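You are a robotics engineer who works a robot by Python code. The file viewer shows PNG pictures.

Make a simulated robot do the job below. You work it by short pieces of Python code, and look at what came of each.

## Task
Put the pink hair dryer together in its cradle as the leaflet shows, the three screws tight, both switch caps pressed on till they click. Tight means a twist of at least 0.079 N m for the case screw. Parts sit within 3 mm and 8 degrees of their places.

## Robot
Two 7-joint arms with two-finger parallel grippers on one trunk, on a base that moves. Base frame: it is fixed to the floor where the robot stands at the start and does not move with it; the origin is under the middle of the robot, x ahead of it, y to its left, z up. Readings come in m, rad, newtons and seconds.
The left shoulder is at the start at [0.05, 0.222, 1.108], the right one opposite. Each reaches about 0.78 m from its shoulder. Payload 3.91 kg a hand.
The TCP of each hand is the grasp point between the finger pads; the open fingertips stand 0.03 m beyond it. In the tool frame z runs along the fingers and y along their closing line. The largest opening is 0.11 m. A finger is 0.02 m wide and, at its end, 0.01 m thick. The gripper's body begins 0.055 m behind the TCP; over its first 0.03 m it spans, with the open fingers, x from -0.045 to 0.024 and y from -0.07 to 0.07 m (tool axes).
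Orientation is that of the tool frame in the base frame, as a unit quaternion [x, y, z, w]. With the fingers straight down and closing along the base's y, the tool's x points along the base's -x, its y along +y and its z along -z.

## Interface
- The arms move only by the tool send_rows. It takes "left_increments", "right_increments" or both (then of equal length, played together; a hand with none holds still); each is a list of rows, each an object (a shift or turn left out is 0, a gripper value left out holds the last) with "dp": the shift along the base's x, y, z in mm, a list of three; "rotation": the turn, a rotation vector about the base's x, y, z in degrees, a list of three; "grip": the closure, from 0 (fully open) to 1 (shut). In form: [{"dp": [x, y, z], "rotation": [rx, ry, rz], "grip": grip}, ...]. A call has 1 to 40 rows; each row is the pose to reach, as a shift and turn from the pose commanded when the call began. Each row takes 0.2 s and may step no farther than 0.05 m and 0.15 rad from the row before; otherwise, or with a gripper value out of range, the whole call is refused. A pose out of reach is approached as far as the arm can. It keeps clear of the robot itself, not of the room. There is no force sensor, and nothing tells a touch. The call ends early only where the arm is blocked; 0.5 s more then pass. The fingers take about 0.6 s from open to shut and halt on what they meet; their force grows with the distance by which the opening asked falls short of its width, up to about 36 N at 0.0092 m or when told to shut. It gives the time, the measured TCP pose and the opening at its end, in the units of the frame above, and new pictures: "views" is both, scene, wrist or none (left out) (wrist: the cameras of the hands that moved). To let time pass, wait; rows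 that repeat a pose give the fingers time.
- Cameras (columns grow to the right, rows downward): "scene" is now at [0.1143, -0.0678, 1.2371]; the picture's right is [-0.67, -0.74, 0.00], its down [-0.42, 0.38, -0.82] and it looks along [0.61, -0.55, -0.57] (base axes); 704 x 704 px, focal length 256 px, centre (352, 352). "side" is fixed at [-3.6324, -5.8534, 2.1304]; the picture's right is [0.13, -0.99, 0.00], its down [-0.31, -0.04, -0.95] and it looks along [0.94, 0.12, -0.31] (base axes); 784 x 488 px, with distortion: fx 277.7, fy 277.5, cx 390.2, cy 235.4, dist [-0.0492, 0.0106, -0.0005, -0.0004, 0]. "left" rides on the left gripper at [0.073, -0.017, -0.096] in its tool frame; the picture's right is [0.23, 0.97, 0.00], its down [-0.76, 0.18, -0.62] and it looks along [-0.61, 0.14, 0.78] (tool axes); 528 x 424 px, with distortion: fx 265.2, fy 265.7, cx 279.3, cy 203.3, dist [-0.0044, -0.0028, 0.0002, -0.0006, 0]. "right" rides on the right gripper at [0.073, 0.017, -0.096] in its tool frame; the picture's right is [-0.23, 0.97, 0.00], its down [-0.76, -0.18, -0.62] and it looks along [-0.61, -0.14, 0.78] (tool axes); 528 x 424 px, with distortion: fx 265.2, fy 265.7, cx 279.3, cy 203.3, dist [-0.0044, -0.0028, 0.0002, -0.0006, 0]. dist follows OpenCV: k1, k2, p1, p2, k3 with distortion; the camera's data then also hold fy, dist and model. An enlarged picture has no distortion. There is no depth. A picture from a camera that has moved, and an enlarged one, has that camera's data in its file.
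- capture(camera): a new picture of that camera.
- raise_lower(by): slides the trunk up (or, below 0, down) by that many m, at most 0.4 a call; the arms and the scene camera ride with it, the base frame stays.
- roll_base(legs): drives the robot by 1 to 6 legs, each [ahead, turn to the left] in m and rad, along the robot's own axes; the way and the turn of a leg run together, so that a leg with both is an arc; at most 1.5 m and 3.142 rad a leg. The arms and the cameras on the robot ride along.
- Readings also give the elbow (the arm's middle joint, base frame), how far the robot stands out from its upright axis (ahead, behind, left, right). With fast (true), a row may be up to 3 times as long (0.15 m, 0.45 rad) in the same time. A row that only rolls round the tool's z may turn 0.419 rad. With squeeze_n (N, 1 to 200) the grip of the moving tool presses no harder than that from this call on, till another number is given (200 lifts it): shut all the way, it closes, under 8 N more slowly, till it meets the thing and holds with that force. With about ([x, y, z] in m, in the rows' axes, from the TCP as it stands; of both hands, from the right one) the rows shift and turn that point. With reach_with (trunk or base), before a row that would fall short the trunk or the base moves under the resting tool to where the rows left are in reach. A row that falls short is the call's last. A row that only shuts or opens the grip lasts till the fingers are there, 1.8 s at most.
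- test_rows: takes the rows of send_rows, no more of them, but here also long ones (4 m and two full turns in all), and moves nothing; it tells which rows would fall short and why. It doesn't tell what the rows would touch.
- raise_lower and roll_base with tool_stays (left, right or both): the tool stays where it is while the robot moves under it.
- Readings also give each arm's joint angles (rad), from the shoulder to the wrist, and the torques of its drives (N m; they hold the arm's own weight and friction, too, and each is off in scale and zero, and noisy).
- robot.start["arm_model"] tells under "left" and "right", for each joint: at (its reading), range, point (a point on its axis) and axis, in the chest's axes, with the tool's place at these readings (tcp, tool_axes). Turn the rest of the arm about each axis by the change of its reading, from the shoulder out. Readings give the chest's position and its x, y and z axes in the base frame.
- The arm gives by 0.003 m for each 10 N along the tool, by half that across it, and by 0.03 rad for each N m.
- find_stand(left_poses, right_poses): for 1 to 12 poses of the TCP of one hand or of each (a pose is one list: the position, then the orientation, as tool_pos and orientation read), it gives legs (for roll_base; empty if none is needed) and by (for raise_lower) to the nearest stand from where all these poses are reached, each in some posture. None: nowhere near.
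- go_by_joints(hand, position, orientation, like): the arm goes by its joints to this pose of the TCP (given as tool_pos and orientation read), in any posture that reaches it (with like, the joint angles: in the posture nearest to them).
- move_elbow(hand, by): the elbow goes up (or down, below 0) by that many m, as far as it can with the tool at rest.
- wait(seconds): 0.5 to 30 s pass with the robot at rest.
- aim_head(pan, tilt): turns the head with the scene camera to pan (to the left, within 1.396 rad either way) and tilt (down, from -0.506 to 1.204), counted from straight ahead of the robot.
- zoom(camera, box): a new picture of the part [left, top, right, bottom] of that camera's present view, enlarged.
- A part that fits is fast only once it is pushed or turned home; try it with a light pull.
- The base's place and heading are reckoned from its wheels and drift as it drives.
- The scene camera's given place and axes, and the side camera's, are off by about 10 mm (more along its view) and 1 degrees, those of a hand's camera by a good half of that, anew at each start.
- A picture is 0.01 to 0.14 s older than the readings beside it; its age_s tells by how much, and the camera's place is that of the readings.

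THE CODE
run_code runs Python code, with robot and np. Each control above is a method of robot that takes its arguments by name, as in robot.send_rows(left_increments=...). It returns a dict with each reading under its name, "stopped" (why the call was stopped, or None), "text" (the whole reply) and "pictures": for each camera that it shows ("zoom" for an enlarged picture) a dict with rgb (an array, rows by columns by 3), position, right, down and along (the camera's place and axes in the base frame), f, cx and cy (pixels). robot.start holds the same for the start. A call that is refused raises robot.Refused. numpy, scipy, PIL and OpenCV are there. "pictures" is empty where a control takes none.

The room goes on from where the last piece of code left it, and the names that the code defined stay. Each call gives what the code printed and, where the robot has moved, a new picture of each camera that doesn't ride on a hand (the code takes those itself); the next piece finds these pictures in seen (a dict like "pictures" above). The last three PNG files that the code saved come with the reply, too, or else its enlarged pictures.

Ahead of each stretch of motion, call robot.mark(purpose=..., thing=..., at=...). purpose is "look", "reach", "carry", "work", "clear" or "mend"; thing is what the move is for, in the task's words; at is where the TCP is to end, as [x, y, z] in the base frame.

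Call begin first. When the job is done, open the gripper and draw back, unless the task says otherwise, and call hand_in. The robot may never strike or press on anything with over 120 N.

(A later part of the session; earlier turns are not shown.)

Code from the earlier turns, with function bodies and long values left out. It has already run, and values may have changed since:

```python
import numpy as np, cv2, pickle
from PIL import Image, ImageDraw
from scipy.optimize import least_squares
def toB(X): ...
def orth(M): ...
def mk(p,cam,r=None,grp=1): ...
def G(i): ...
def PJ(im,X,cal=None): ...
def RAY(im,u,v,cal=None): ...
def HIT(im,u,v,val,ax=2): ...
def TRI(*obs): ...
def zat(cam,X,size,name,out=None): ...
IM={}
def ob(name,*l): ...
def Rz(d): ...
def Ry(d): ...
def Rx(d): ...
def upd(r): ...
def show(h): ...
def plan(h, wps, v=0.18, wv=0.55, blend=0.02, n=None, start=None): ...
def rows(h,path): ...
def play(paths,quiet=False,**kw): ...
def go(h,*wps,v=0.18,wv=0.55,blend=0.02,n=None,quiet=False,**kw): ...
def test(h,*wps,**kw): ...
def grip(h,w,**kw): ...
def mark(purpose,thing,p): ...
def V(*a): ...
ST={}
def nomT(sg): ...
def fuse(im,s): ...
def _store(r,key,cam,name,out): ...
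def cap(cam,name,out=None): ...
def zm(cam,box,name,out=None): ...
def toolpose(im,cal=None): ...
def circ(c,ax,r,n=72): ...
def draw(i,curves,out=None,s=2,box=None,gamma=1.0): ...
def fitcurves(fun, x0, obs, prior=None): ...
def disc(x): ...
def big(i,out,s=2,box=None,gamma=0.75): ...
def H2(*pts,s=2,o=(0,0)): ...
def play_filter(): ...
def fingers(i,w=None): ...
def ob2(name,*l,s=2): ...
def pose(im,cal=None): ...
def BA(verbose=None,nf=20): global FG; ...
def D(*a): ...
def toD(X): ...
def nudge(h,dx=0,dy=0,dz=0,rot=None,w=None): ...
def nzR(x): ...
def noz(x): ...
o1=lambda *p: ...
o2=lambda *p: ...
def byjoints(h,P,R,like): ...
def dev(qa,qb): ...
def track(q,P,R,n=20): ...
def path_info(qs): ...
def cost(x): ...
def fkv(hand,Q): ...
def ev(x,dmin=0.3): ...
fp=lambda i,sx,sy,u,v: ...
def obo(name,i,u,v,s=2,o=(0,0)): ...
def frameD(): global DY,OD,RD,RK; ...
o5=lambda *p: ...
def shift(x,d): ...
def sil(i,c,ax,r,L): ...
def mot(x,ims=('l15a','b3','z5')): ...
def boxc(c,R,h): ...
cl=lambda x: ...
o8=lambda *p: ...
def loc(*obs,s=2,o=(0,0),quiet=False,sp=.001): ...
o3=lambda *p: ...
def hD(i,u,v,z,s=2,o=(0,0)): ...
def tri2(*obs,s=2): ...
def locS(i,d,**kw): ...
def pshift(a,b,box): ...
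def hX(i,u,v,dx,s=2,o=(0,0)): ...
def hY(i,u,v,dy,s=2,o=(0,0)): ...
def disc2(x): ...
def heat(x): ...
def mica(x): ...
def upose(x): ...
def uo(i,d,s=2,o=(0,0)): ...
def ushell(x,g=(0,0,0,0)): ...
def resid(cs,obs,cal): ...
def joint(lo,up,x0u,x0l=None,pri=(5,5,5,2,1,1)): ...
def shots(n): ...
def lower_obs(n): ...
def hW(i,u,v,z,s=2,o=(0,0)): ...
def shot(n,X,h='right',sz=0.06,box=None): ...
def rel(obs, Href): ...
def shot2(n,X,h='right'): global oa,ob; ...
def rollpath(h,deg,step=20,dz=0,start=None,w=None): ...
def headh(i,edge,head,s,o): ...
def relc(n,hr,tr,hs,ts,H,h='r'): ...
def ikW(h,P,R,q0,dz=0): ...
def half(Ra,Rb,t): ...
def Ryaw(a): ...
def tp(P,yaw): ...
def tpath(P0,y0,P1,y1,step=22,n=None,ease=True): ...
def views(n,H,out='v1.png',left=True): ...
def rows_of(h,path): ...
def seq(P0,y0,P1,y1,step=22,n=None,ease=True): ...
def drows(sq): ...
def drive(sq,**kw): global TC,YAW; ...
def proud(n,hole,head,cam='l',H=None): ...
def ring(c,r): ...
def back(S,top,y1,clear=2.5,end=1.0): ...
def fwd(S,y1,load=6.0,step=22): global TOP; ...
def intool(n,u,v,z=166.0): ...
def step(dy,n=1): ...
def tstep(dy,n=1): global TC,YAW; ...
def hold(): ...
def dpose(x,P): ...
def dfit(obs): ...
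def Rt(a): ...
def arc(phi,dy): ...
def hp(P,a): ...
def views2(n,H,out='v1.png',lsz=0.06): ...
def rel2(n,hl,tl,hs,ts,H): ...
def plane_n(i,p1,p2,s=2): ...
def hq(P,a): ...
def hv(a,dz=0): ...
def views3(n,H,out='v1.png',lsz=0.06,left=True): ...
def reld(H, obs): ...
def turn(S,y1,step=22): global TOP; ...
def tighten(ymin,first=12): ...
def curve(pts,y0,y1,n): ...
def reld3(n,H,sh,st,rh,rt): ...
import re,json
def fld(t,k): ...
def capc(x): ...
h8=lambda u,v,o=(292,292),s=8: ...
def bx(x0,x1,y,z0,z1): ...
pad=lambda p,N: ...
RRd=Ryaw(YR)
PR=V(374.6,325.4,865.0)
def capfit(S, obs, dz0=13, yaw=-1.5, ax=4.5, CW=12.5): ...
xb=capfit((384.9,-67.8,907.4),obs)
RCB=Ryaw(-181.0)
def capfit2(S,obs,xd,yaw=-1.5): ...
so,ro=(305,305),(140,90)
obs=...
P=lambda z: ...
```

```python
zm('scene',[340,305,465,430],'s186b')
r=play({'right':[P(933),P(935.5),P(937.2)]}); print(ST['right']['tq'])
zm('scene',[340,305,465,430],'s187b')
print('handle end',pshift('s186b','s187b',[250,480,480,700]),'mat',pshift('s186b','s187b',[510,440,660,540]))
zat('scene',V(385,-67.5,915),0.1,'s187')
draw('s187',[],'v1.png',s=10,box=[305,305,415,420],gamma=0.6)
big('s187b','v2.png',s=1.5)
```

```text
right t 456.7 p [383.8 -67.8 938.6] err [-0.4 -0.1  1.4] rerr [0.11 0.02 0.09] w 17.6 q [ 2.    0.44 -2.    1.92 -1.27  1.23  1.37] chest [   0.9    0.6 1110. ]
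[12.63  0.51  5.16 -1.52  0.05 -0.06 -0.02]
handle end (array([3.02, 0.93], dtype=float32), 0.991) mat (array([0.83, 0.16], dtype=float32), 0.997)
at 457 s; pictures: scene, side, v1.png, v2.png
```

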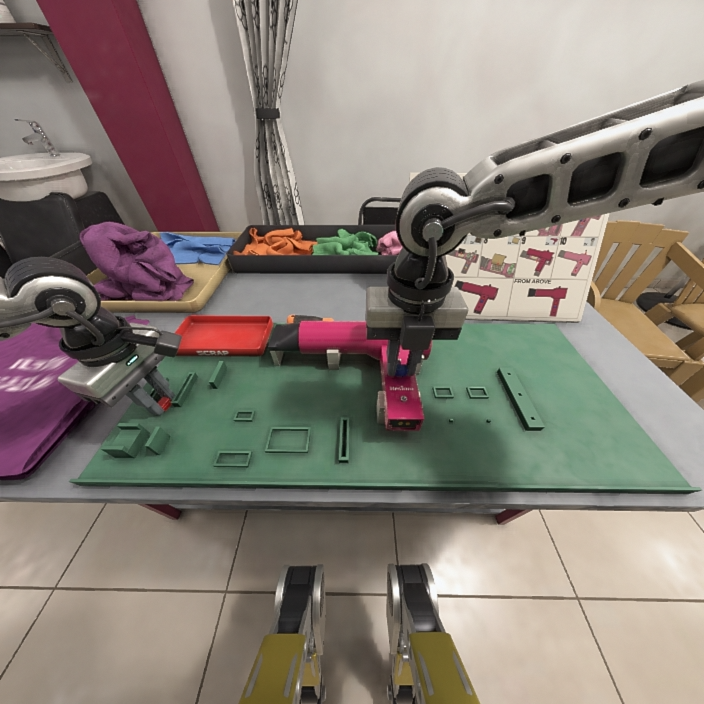

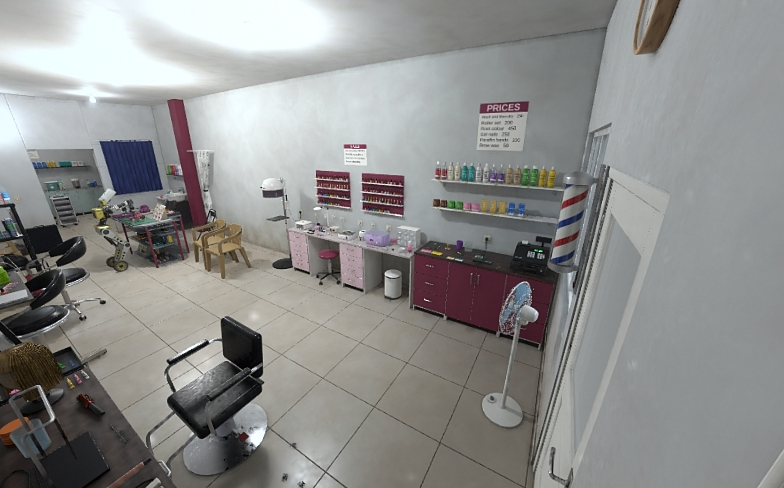

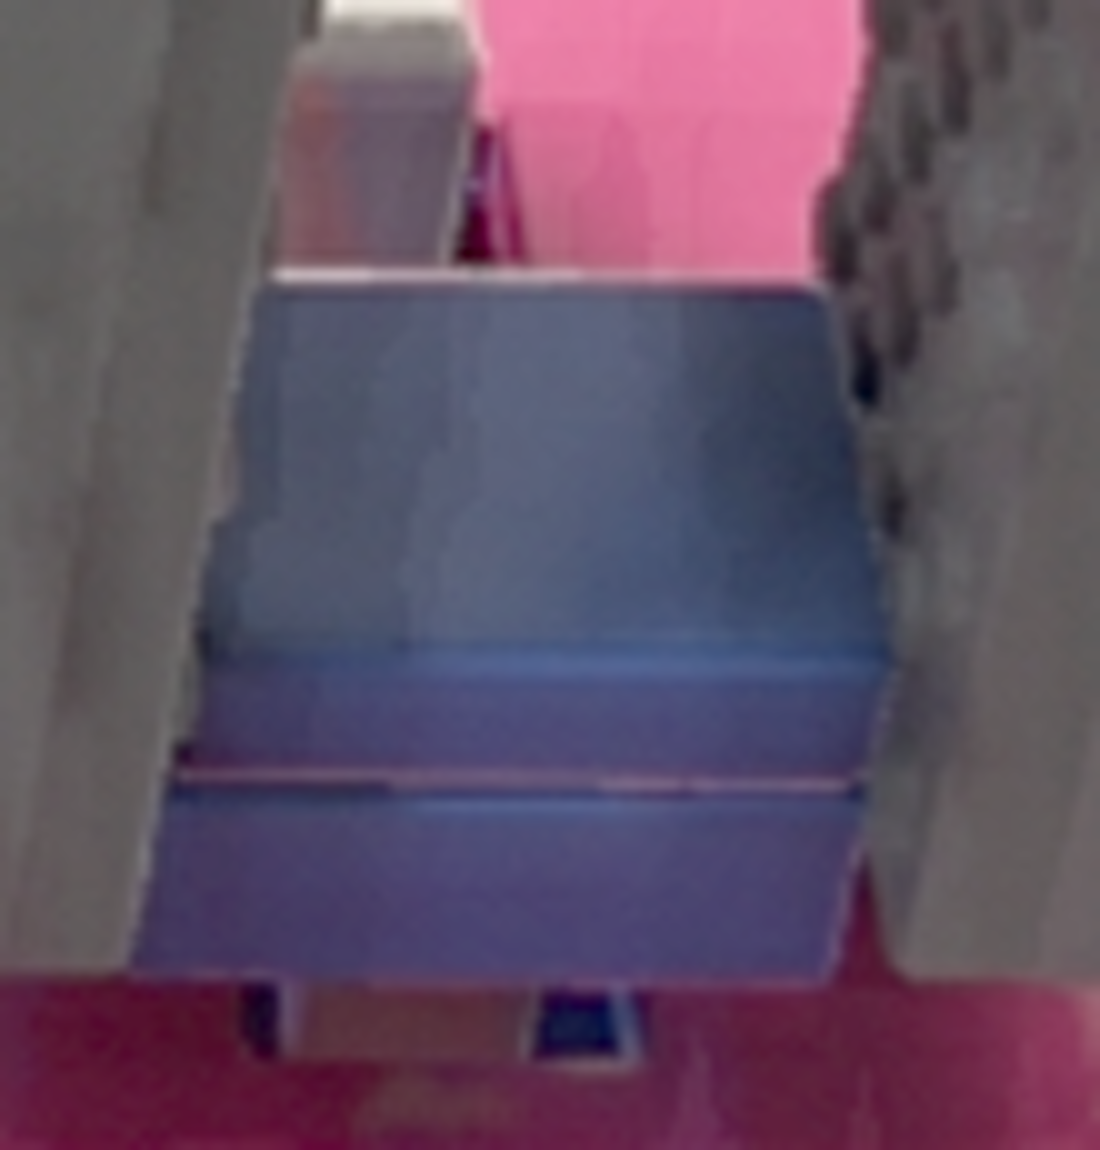

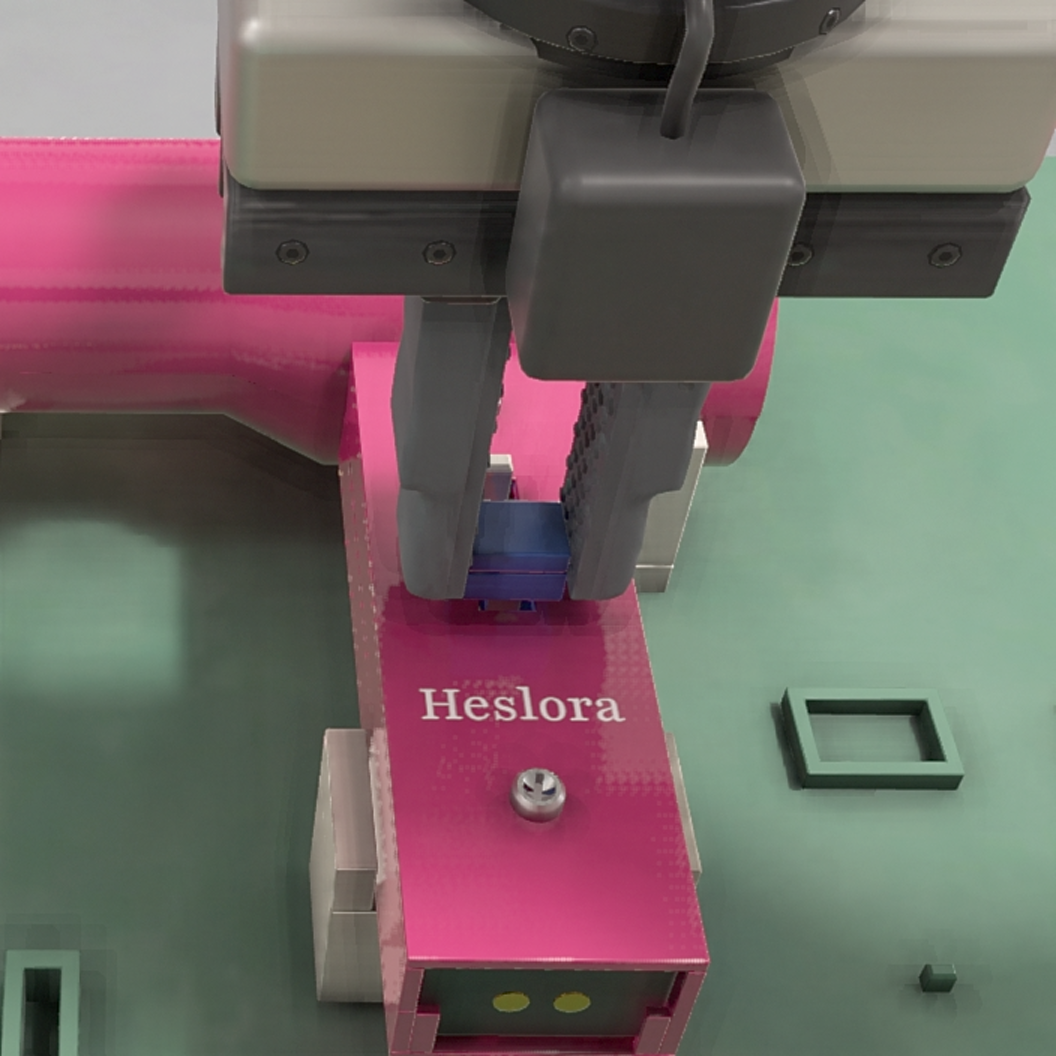

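```python
zat('right',V(385,-67.5,905),0.06,'r187')
a=draw('r185',[],None,s=7,box=[200,140,320,205],gamma=0.5); b=draw('r187',[],None,s=7,box=[200,140,320,205],gamma=0.5)
c_=draw('s185',[],None,s=14,box=[317,392,377,418],gamma=0.5); d_=draw('s187',[],None,s=14,box=[317,392,377,418],gamma=0.5)
Image.fromarray(np.vstack([np.hstack([a,b]),np.hstack([c_,d_])])).save('v1.png')
print([k for k in IM if k[0] in 'lrLR' and k[1:3].isdigit() and len(k)<6 and 55<=int(''.join(ch_ for ch_ in k if ch_.isdigit()))<=100])
zm('scene',[560,165,630,235],'s187l'); big('s187l','v2.png',s=1.5,gamma=1)
```

```text
['r55a', 'L55', 'l55a', 'l55b', 'r56a', 'r57a', 'l57a', 'l81a', 'l82a', 'l83a', 'l84a', 'l85a', 'l86a', 'l87a', 'l88a', 'l89a', 'l90a', 'r100']
at 457 s; pictures: v1.png, v2.png
```

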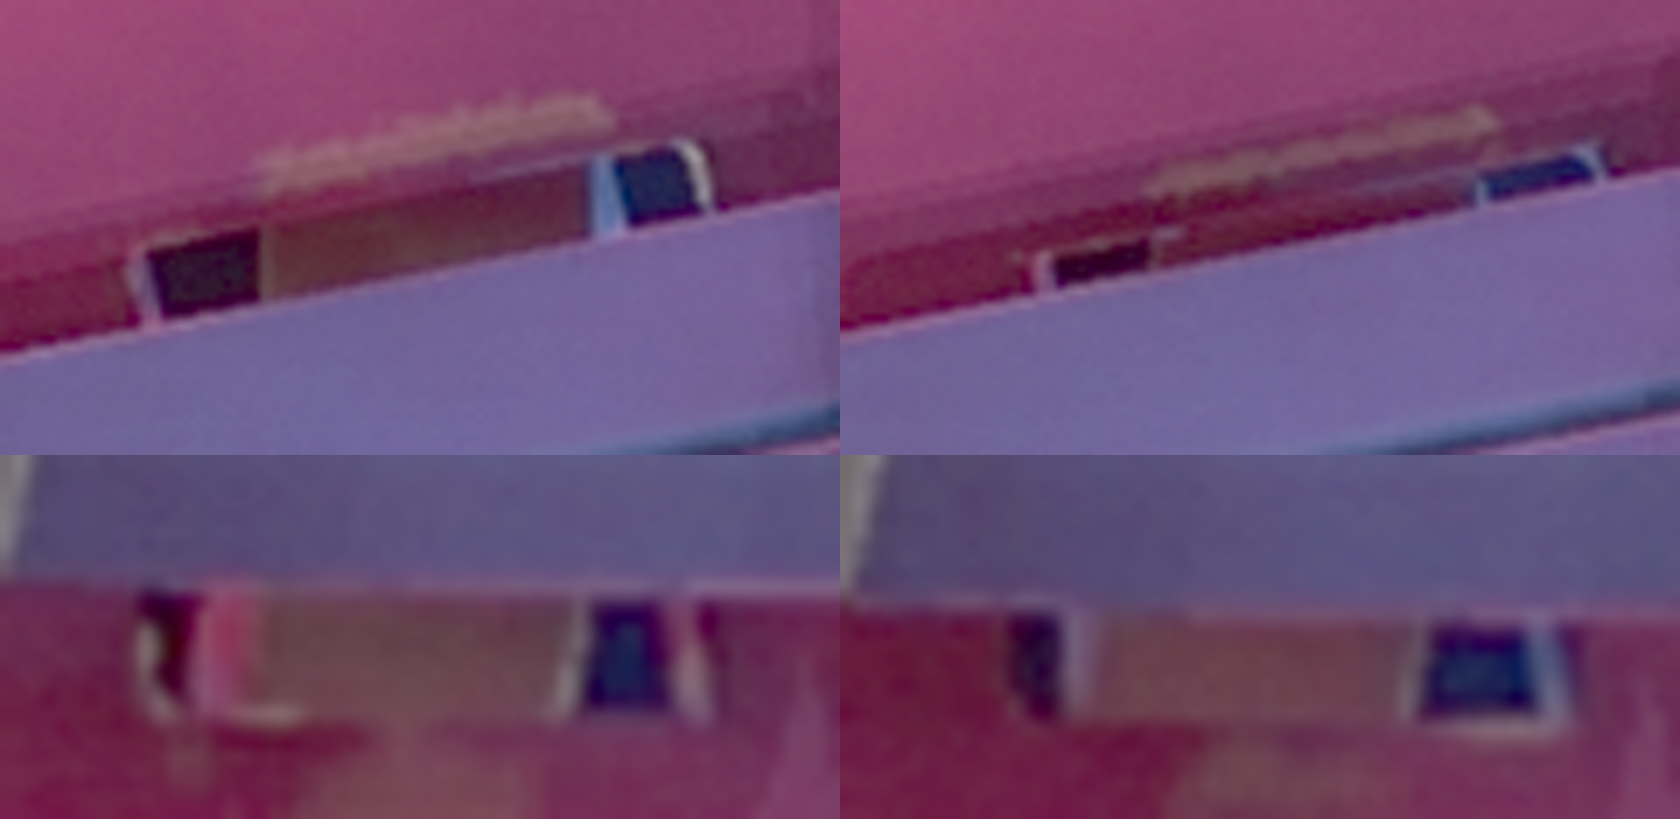

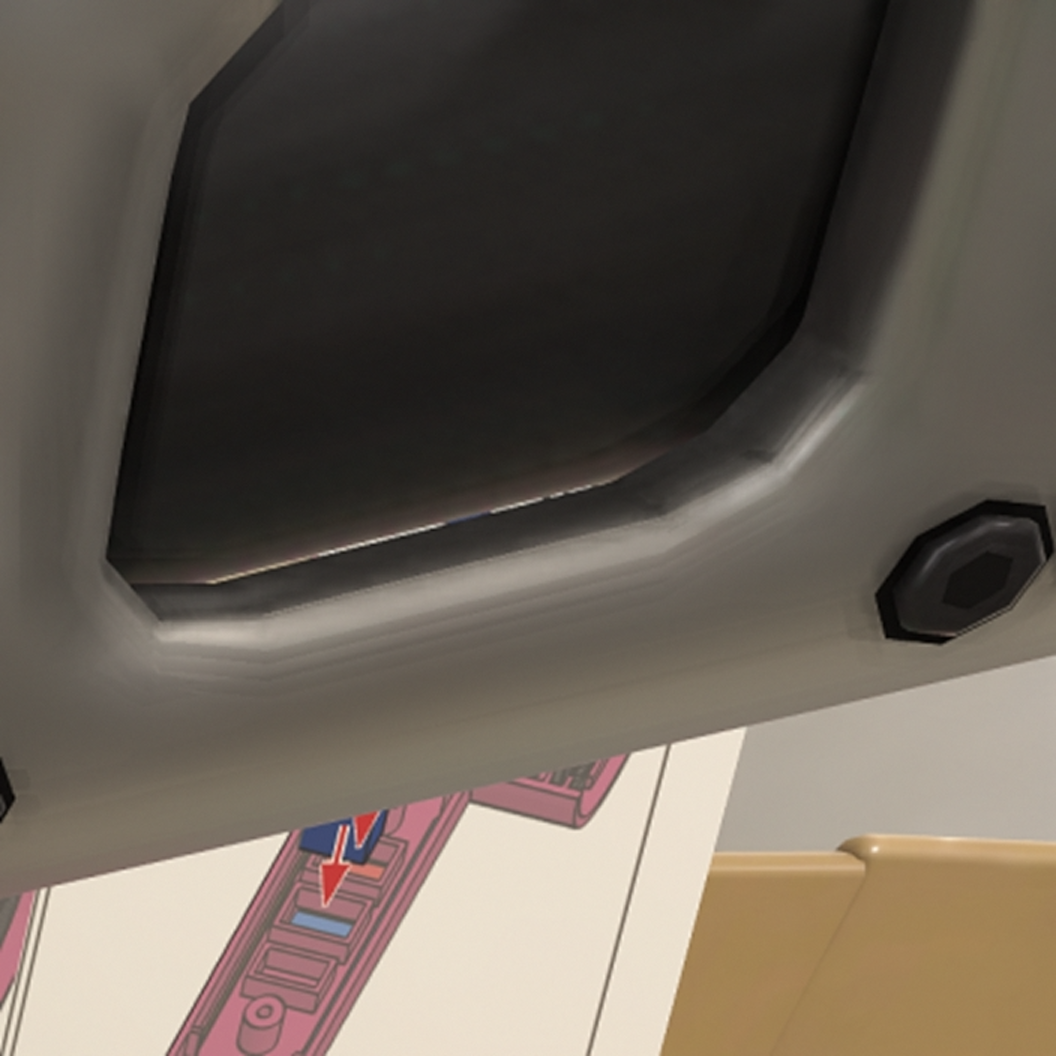

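```python
ks=[k for k in IM if any(ch_.isdigit() for ch_ in k) and 40<=int(re.findall(r'\d+',k)[0])<=104]
print(ks)
sel=[k for k in ks if IM[k]['cam']!='side']
# keep those that show the blue stem's place
keep=[]
for k in sel:
    try:
        u,v=PJ(k,np.atleast_2d(V(385,-68,885)))[0]; h,w=IM[k]['rgb'].shape[:2]
        if 60<u<w-60 and 60<v<h-60: keep.append((k,u,v))
    except Exception as e: pass
T=[]
for k,u,v in keep[:80]:
    a=IM[k]['rgb']; sc=IM[k]['f']/np.linalg.norm(IM[k]['pos']-V(385,-68,885))*0.045
    sc=max(sc,20); c_=cv2.getRectSubPix(a,(int(2*sc),int(2*sc)),(float(u),float(v))); c_=cv2.resize(c_,(170,170)); cv2.putText(c_,k,(2,14),0,0.5,(255,255,0),1); T.append(c_)
while len(T)%10: T.append(np.zeros((170,170,3),np.uint8))
Image.fromarray(np.vstack([np.hstack(T[i:i+10]) for i in range(0,len(T),10)])).save('v1.png'); print(len(keep))
```

```text
['S40', 's40', 's41', 's42', 's43', 's44', 's44b', 's45b', 's45', 's46', 's47b', 's47', 's48', 's49', 's50', 's51', 's52', 's53', 's54', 's55', 's56', 'l40a', 's57', 's58', 's59', 'L41', 's60', 'l42a', 's61', 'l42b', 'l43a', 's62', 'l44a', 's63', 's64', 's65', 'l45a', 's66', 's67', 'l45b', 'l46a', 's68', 'l47a', 's69', 'l48a', 'r48a', 's70', 'r49a', 's71', 'r49b', 'r50a', 's72', 'r51a', 's73', 'r52a', 's74', 'r52b', 'r52c', 'r53a', 's75', 's75b', 'r54a', 's76', 's77', 'r55a', 'L55', 's78', 'l55a', 'l55b', 's79a', 's79b', 'r56a', 'r57a', 'l57a', 's80a', 's80b', 'l81a', 's81a', 's81b', 'l82a', 's82a', 's82b', 'l83a', 's83a', 's83b', 'l84a', 's84a', 's84b', 's84c', 'l85a', 's85a', 's85b', 's85c', 'l86a', 's86a', 's86b', 's86c', 'l87a', 's87a', 's87b', 'l88a', 's88a', 's88b', 'l89a', 's89a', 's89b', 'l90a', 's90a', 's90b', 's100', 's100b', 'r100', 'r101a', 's101a', 's101b', 'r101b', 'r101c', 'r102a', 's102a', 'r103',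 's103', 'r104', 's104']
45
at 457 s; pictures: v1.png
```

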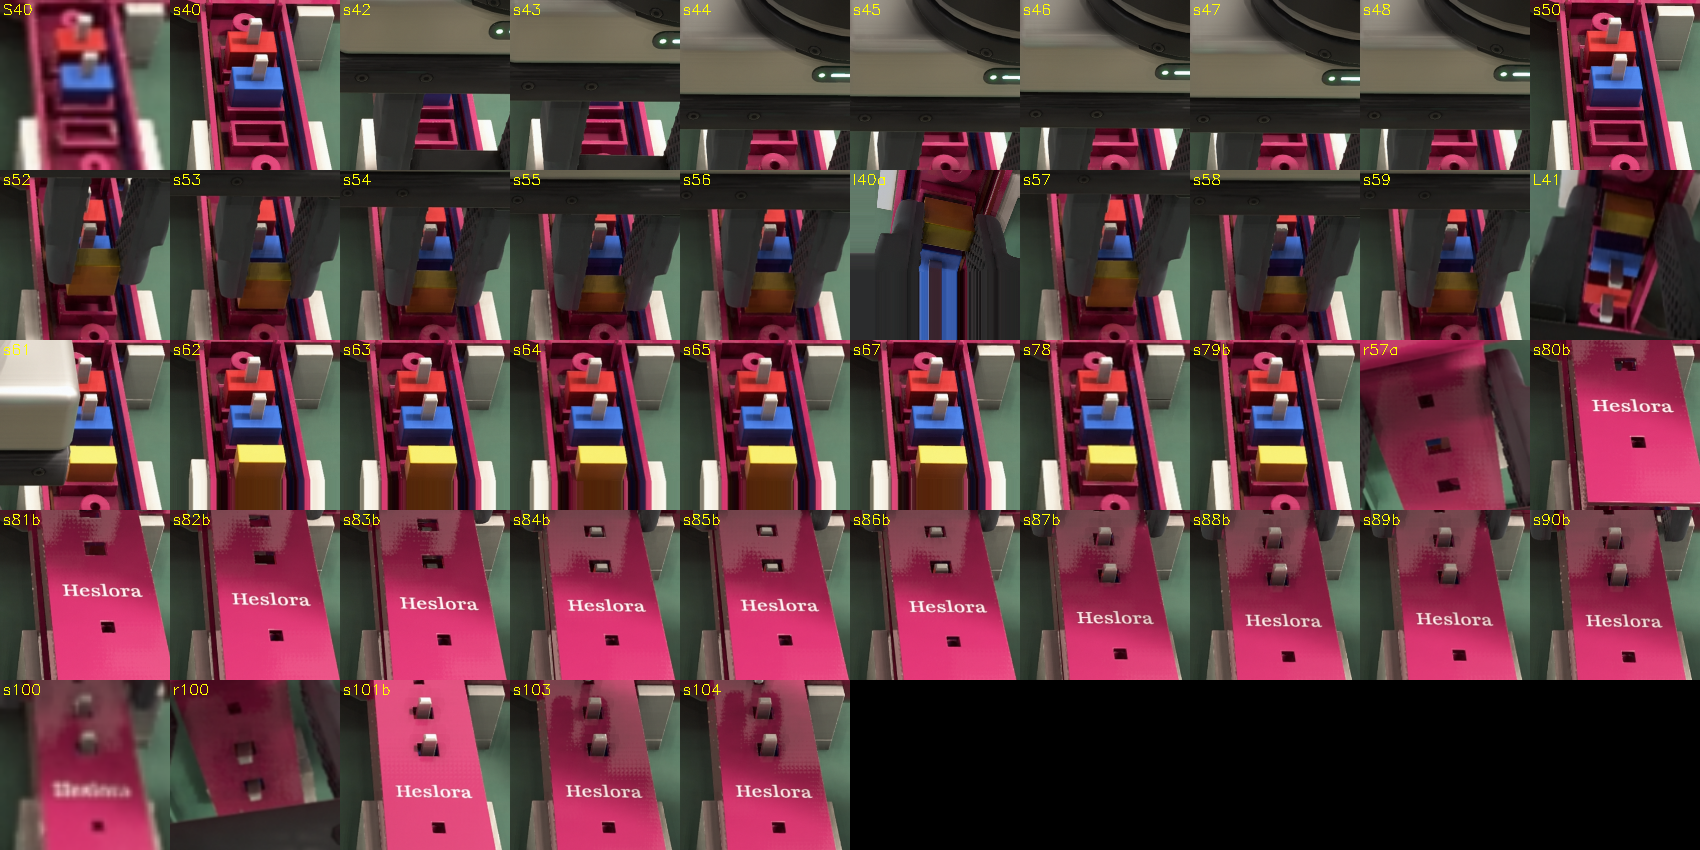

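```python
u,v=PJ('s40',np.atleast_2d(V(385,-68,885)))[0]; b=[int(u)-75,int(v)-110,int(u)+75,int(v)+100]; print(b)
draw('s40',[V(385.8,-68,907.4),V(385.8,-68,897.4),V(385.8,-68,887.4)],'v1.png',s=6,box=b,gamma=0.6)
big('L41','v2.png',s=2,gamma=0.6)
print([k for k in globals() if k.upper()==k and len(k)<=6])
```

```text
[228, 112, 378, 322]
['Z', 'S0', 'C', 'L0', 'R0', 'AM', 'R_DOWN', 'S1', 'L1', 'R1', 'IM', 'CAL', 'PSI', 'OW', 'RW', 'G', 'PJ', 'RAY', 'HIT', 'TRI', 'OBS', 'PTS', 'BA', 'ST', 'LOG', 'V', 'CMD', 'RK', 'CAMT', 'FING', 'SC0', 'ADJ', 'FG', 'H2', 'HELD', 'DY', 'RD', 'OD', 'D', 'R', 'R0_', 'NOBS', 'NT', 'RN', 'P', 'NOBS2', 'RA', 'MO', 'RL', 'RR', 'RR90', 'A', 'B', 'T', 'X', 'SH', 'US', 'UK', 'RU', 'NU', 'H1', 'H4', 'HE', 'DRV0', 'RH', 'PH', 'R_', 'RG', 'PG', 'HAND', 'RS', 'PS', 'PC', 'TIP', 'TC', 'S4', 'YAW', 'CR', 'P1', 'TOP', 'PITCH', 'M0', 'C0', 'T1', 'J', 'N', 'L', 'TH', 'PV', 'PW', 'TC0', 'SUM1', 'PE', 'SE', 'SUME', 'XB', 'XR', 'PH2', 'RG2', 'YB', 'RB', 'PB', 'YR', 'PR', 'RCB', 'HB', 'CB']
at 457 s; pictures: v1.png, v2.png
```

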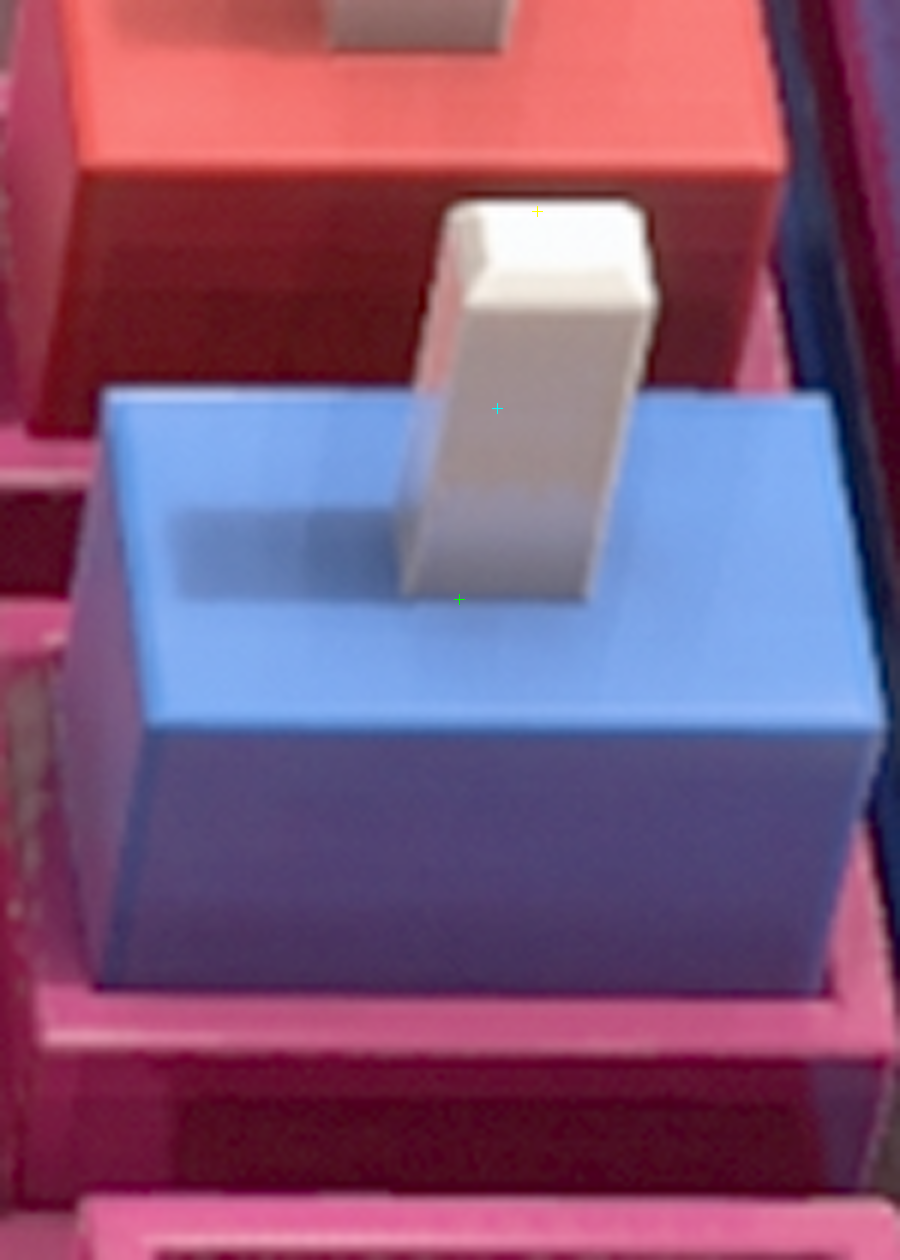

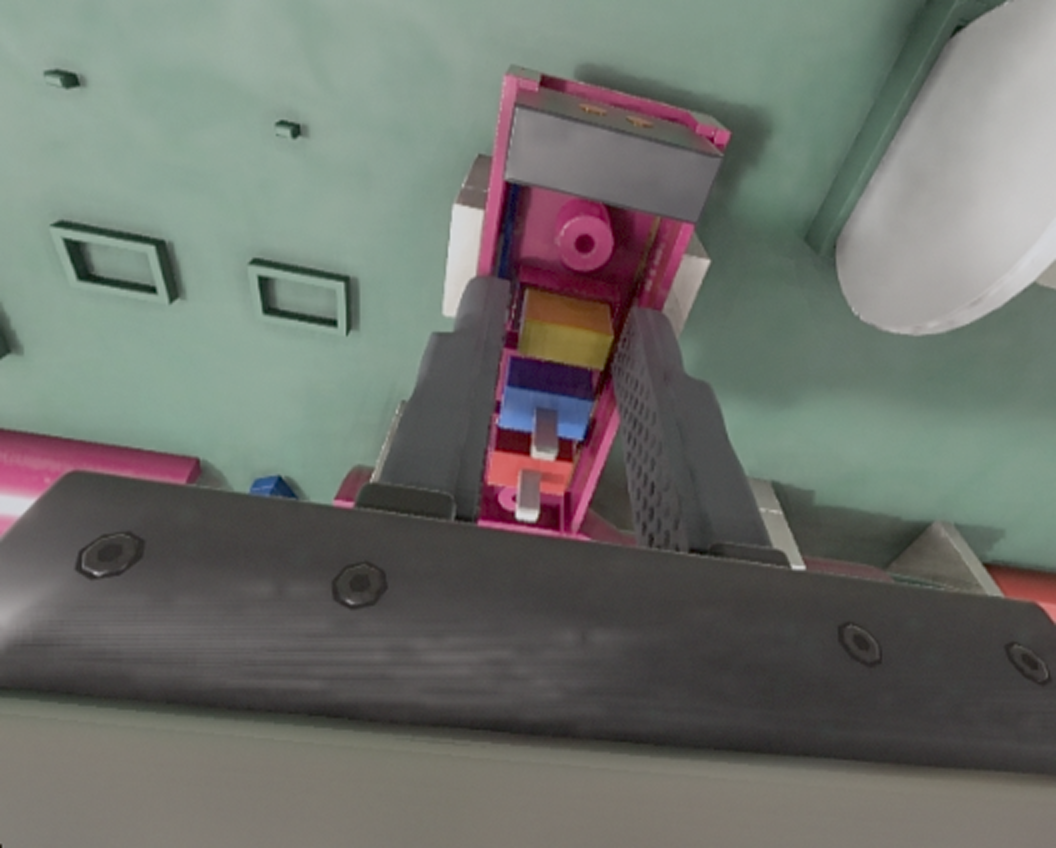

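```python
r=play({'right':[P(938.6),P(939.7)]}); print(ST['right']['tq'])
zm('scene',[340,305,465,430],'s188b')
print('handle end',pshift('s187b','s188b',[250,480,480,700]),'mat',pshift('s187b','s188b',[510,440,660,540]))
zat('scene',V(385,-67.5,915),0.1,'s188')
draw('s188',[],'v1.png',s=10,box=[305,305,415,420],gamma=0.6)
```

```text
right t 457.4 p [383.7 -68.3 939.2] err [-0.5 -0.6 -0.5] rerr [0.11 0.02 0.09] w 17.6 q [ 2.    0.44 -2.    1.92 -1.26  1.23  1.37] chest [   1.3    0.6 1110. ]
[12.95  0.53  5.63 -2.01  0.23  0.1  -0.1 ]
handle end (array([ 0.82, -4.79], dtype=float32), 0.987) mat (array([0.28, 0.17], dtype=float32), 0.995)
at 457 s; pictures: scene, side, v1.png
```

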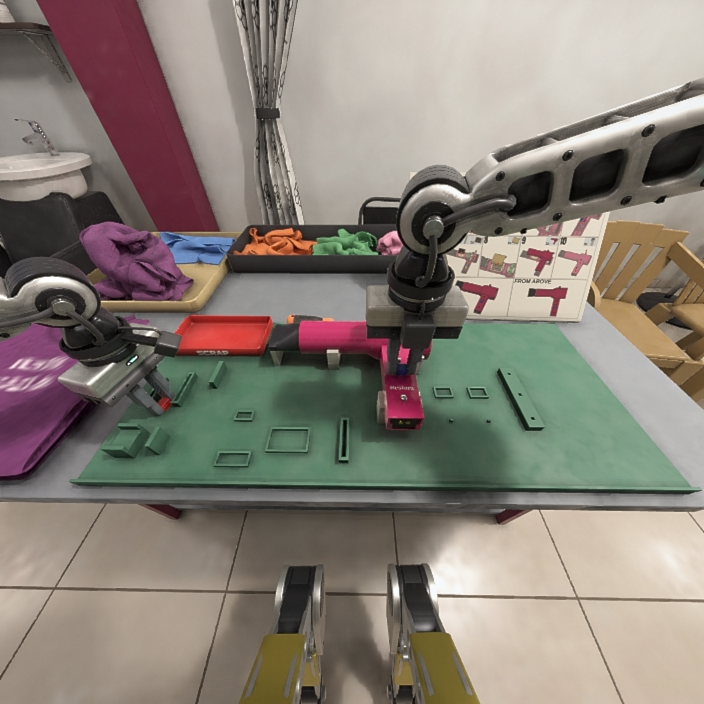

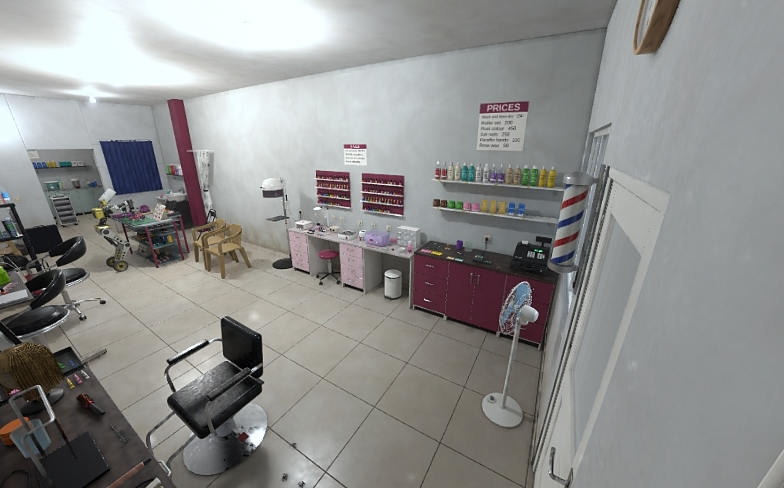

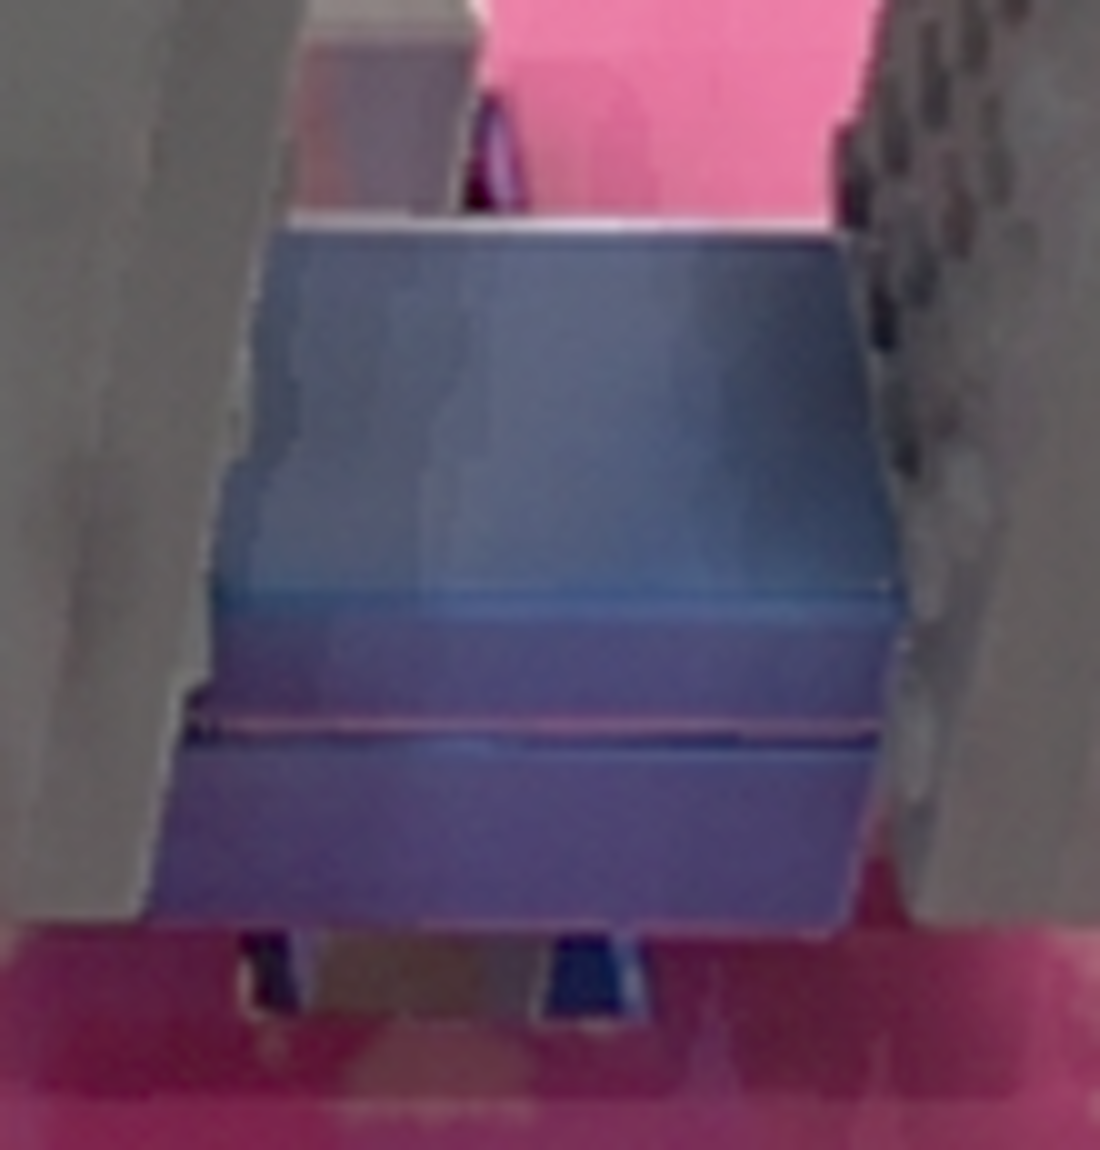

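```python
P=lambda z,w=0.0:dict(p=V(384.3,-67.5,z),R=RCB,w=w)
r=play({'right':[P(937.5),P(935),P(932.5),P(931),P(931),P(933),P(934.3)]}); print(ST['right']['tq'])
zat('scene',V(385,-67.5,915),0.1,'s189')
draw('s189',[],'v1.png',s=10,box=[305,305,415,420],gamma=0.6)
RCR=Ryaw(178.7); HR=V(409.1-2.2,-68.4,954)
pr=[P(934.3,0.028),P(934.3,0.030)]
pr+=plan('right',[(V(384.3,-68,975),RCB,0.032),(V(375,-150,1015),Ryaw(-170),0.07),(V(350,-290,1030),Ryaw(-140),0.11)],v=0.17,start=pr[-1])
pl=plan('left',[(PR+V(0,0.5,50),RRd,0.0),(V(385,270,965),half(RRd,RCR,0.25),0.0),(V(404,20,985),RCR,0.0),(HR+V(0,8,14),RCR,0.0),(HR,RCR,0.0)],v=0.18)
N=max(len(pl),len(pr)); print(len(pl),len(pr))
for i in range(N):
    a=pl[min(i,len(pl)-1)]; b=pr[min(i,len(pr)-1)]; print(i,(a['p']*1e3).round(),(b['p']*1e3).round(),round(b['w'],3))
print(robot.test_rows(left_increments=rows_of('left',pad(pl,N)),right_increments=rows_of('right',pad(pr,N)))['text'])
```

```text
right t 458.9 p [384.1 -66.3 933.7] err [-0.2  1.2 -0.6] rerr [0.11 0.02 0.09] w 17.6 q [ 2.    0.44 -2.    1.92 -1.28  1.22  1.37] chest [   0.9    0.6 1110. ]
[11.16 -0.16  4.53 -1.59  0.05 -0.2  -0.07]
23 13
0 [375. 325. 874.] [384. -68. 934.] 0.028
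1 [375. 326. 900.] [384. -68. 934.] 0.03
2 [376. 318. 922.] [384. -68. 942.] 0.03
3 [379. 305. 934.] [384. -69. 966.] 0.032
4 [381. 292. 946.] [382. -90. 986.] 0.042
5 [383. 278. 958.] [ 378. -119. 1000.] 0.056
6 [386. 262. 965.] [ 375. -148. 1013.] 0.069
7 [387. 243. 967.] [ 370. -177. 1018.] 0.078
8 [389. 223. 969.] [ 365. -205. 1021.] 0.086
9 [390. 203. 970.] [ 360. -233. 1024.] 0.094
10 [392. 183. 972.] [ 355. -262. 1027.] 0.102
11 [393. 163. 974.] [ 351. -283. 1029.] 0.108
12 [395. 143. 975.] [ 350. -290. 1030.] 0.11
13 [396. 123. 977.] [ 350. -290. 1030.] 0.11
14 [398. 103. 978.] [ 350. -290. 1030.] 0.11
15 [399.  84. 980.] [ 350. -290. 1030.] 0.11
16 [401.  64. 982.] [ 350. -290. 1030.] 0.11
17 [402.  44. 983.] [ 350. -290. 1030.] 0.11
18 [404.  23. 984.] [ 350. -290. 1030.] 0.11
19 [405.  -7. 979.] [ 350. -290. 1030.] 0.11
20 [406. -42. 972.] [ 350. -290. 1030.] 0.11
21 [407. -63. 960.] [ 350. -290. 1030.] 0.11
22 [407. -68. 954.] [ 350. -290. 1030.] 0.11
every row is in reach
at 459 s; pictures: scene, side, v1.png
```

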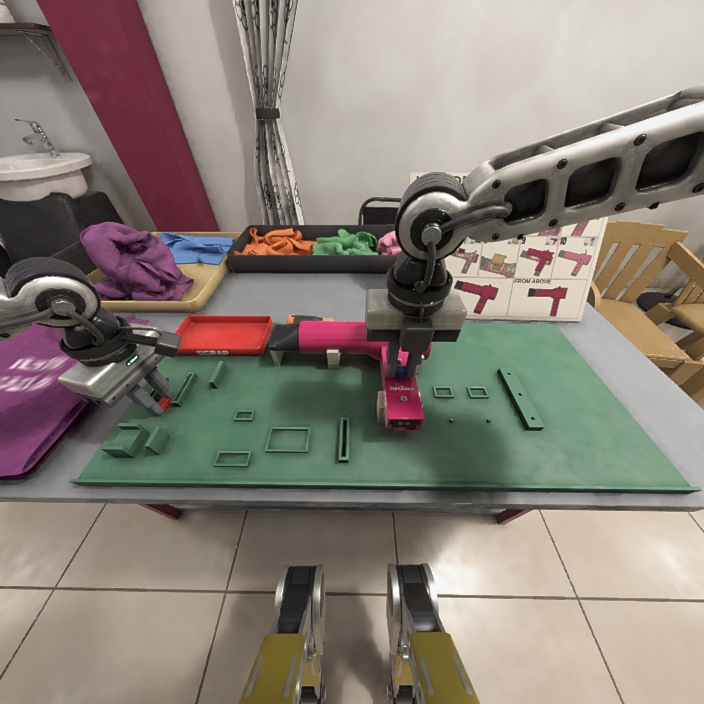

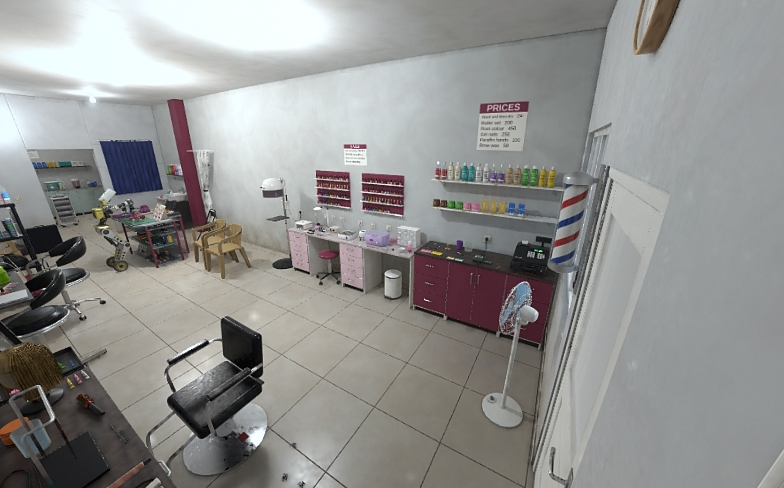

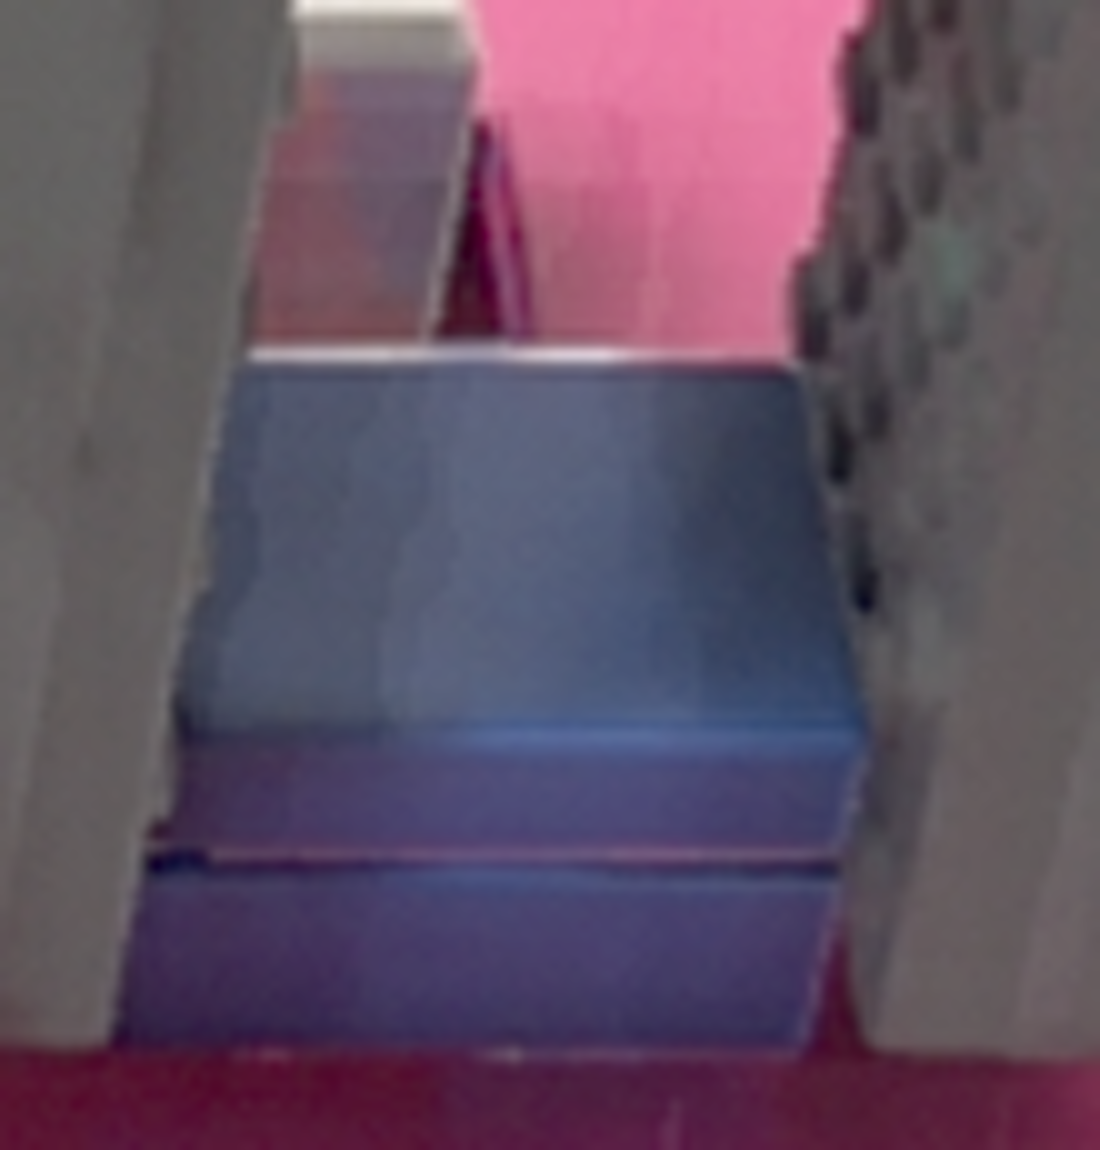

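```python
mark('clear','blue switch cap',V(350,-290,1030))
r=grip('right',0.030)
if ST['right']['w']>0.026:
    pr=plan('right',[(V(384.3,-68,975),RCB,0.034),(V(375,-150,1015),Ryaw(-170),0.07),(V(350,-290,1030),Ryaw(-140),0.11)],v=0.17)
    pl=plan('left',[(PR+V(0,0.5,50),RRd,0.0),(V(385,270,965),half(RRd,RCR,0.25),0.0),(V(404,20,985),RCR,0.0),(HR+V(0,8,14),RCR,0.0),(HR,RCR,0.0)],v=0.18)
    mark('carry','red switch cap onto the red switch (right hand draws back)',V(406.9,-68.4,935))
    r=play({'left':pl,'right':pr})
    zat('left',V(409,-68.4,912),0.06,'l190'); zat('scene',V(409,-68.4,912),0.1,'s190')
    draw('s190',[],'v1.png',s=8,box=[290,270,430,430],gamma=0.6)
    big('l190','v2.png',s=2,gamma=0.6)
```

```text
right t 459.5 p [384.  -66.2 933.7] err [-0.3  1.3 -0.6] rerr [0.   0.   0.09] w 30.5 q [ 2.    0.44 -2.    1.92 -1.28  1.22  1.37] chest [   1.     0.6 1110. ]
left t 464.5 p [406.  -69.6 953.7] err [-0.9 -1.2 -0.3] rerr [-0.25  0.07 -0.31] w 17.7 q [ 1.74  0.03 -1.64  1.46 -1.4   1.52  1.4 ] chest [   2.2    1.3 1106.5]
right t 464.5 p [ 351.5 -289.8 1031.2] err [1.5 0.2 1.2] rerr [-0.02  0.26 -0.01] w 107.8 q [ 2.22  1.21 -1.9   2.09 -1.24  1.71  0.17] chest [   2.2    1.3 1106.5]
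at 465 s; pictures: scene, side, v1.png, v2.png
```

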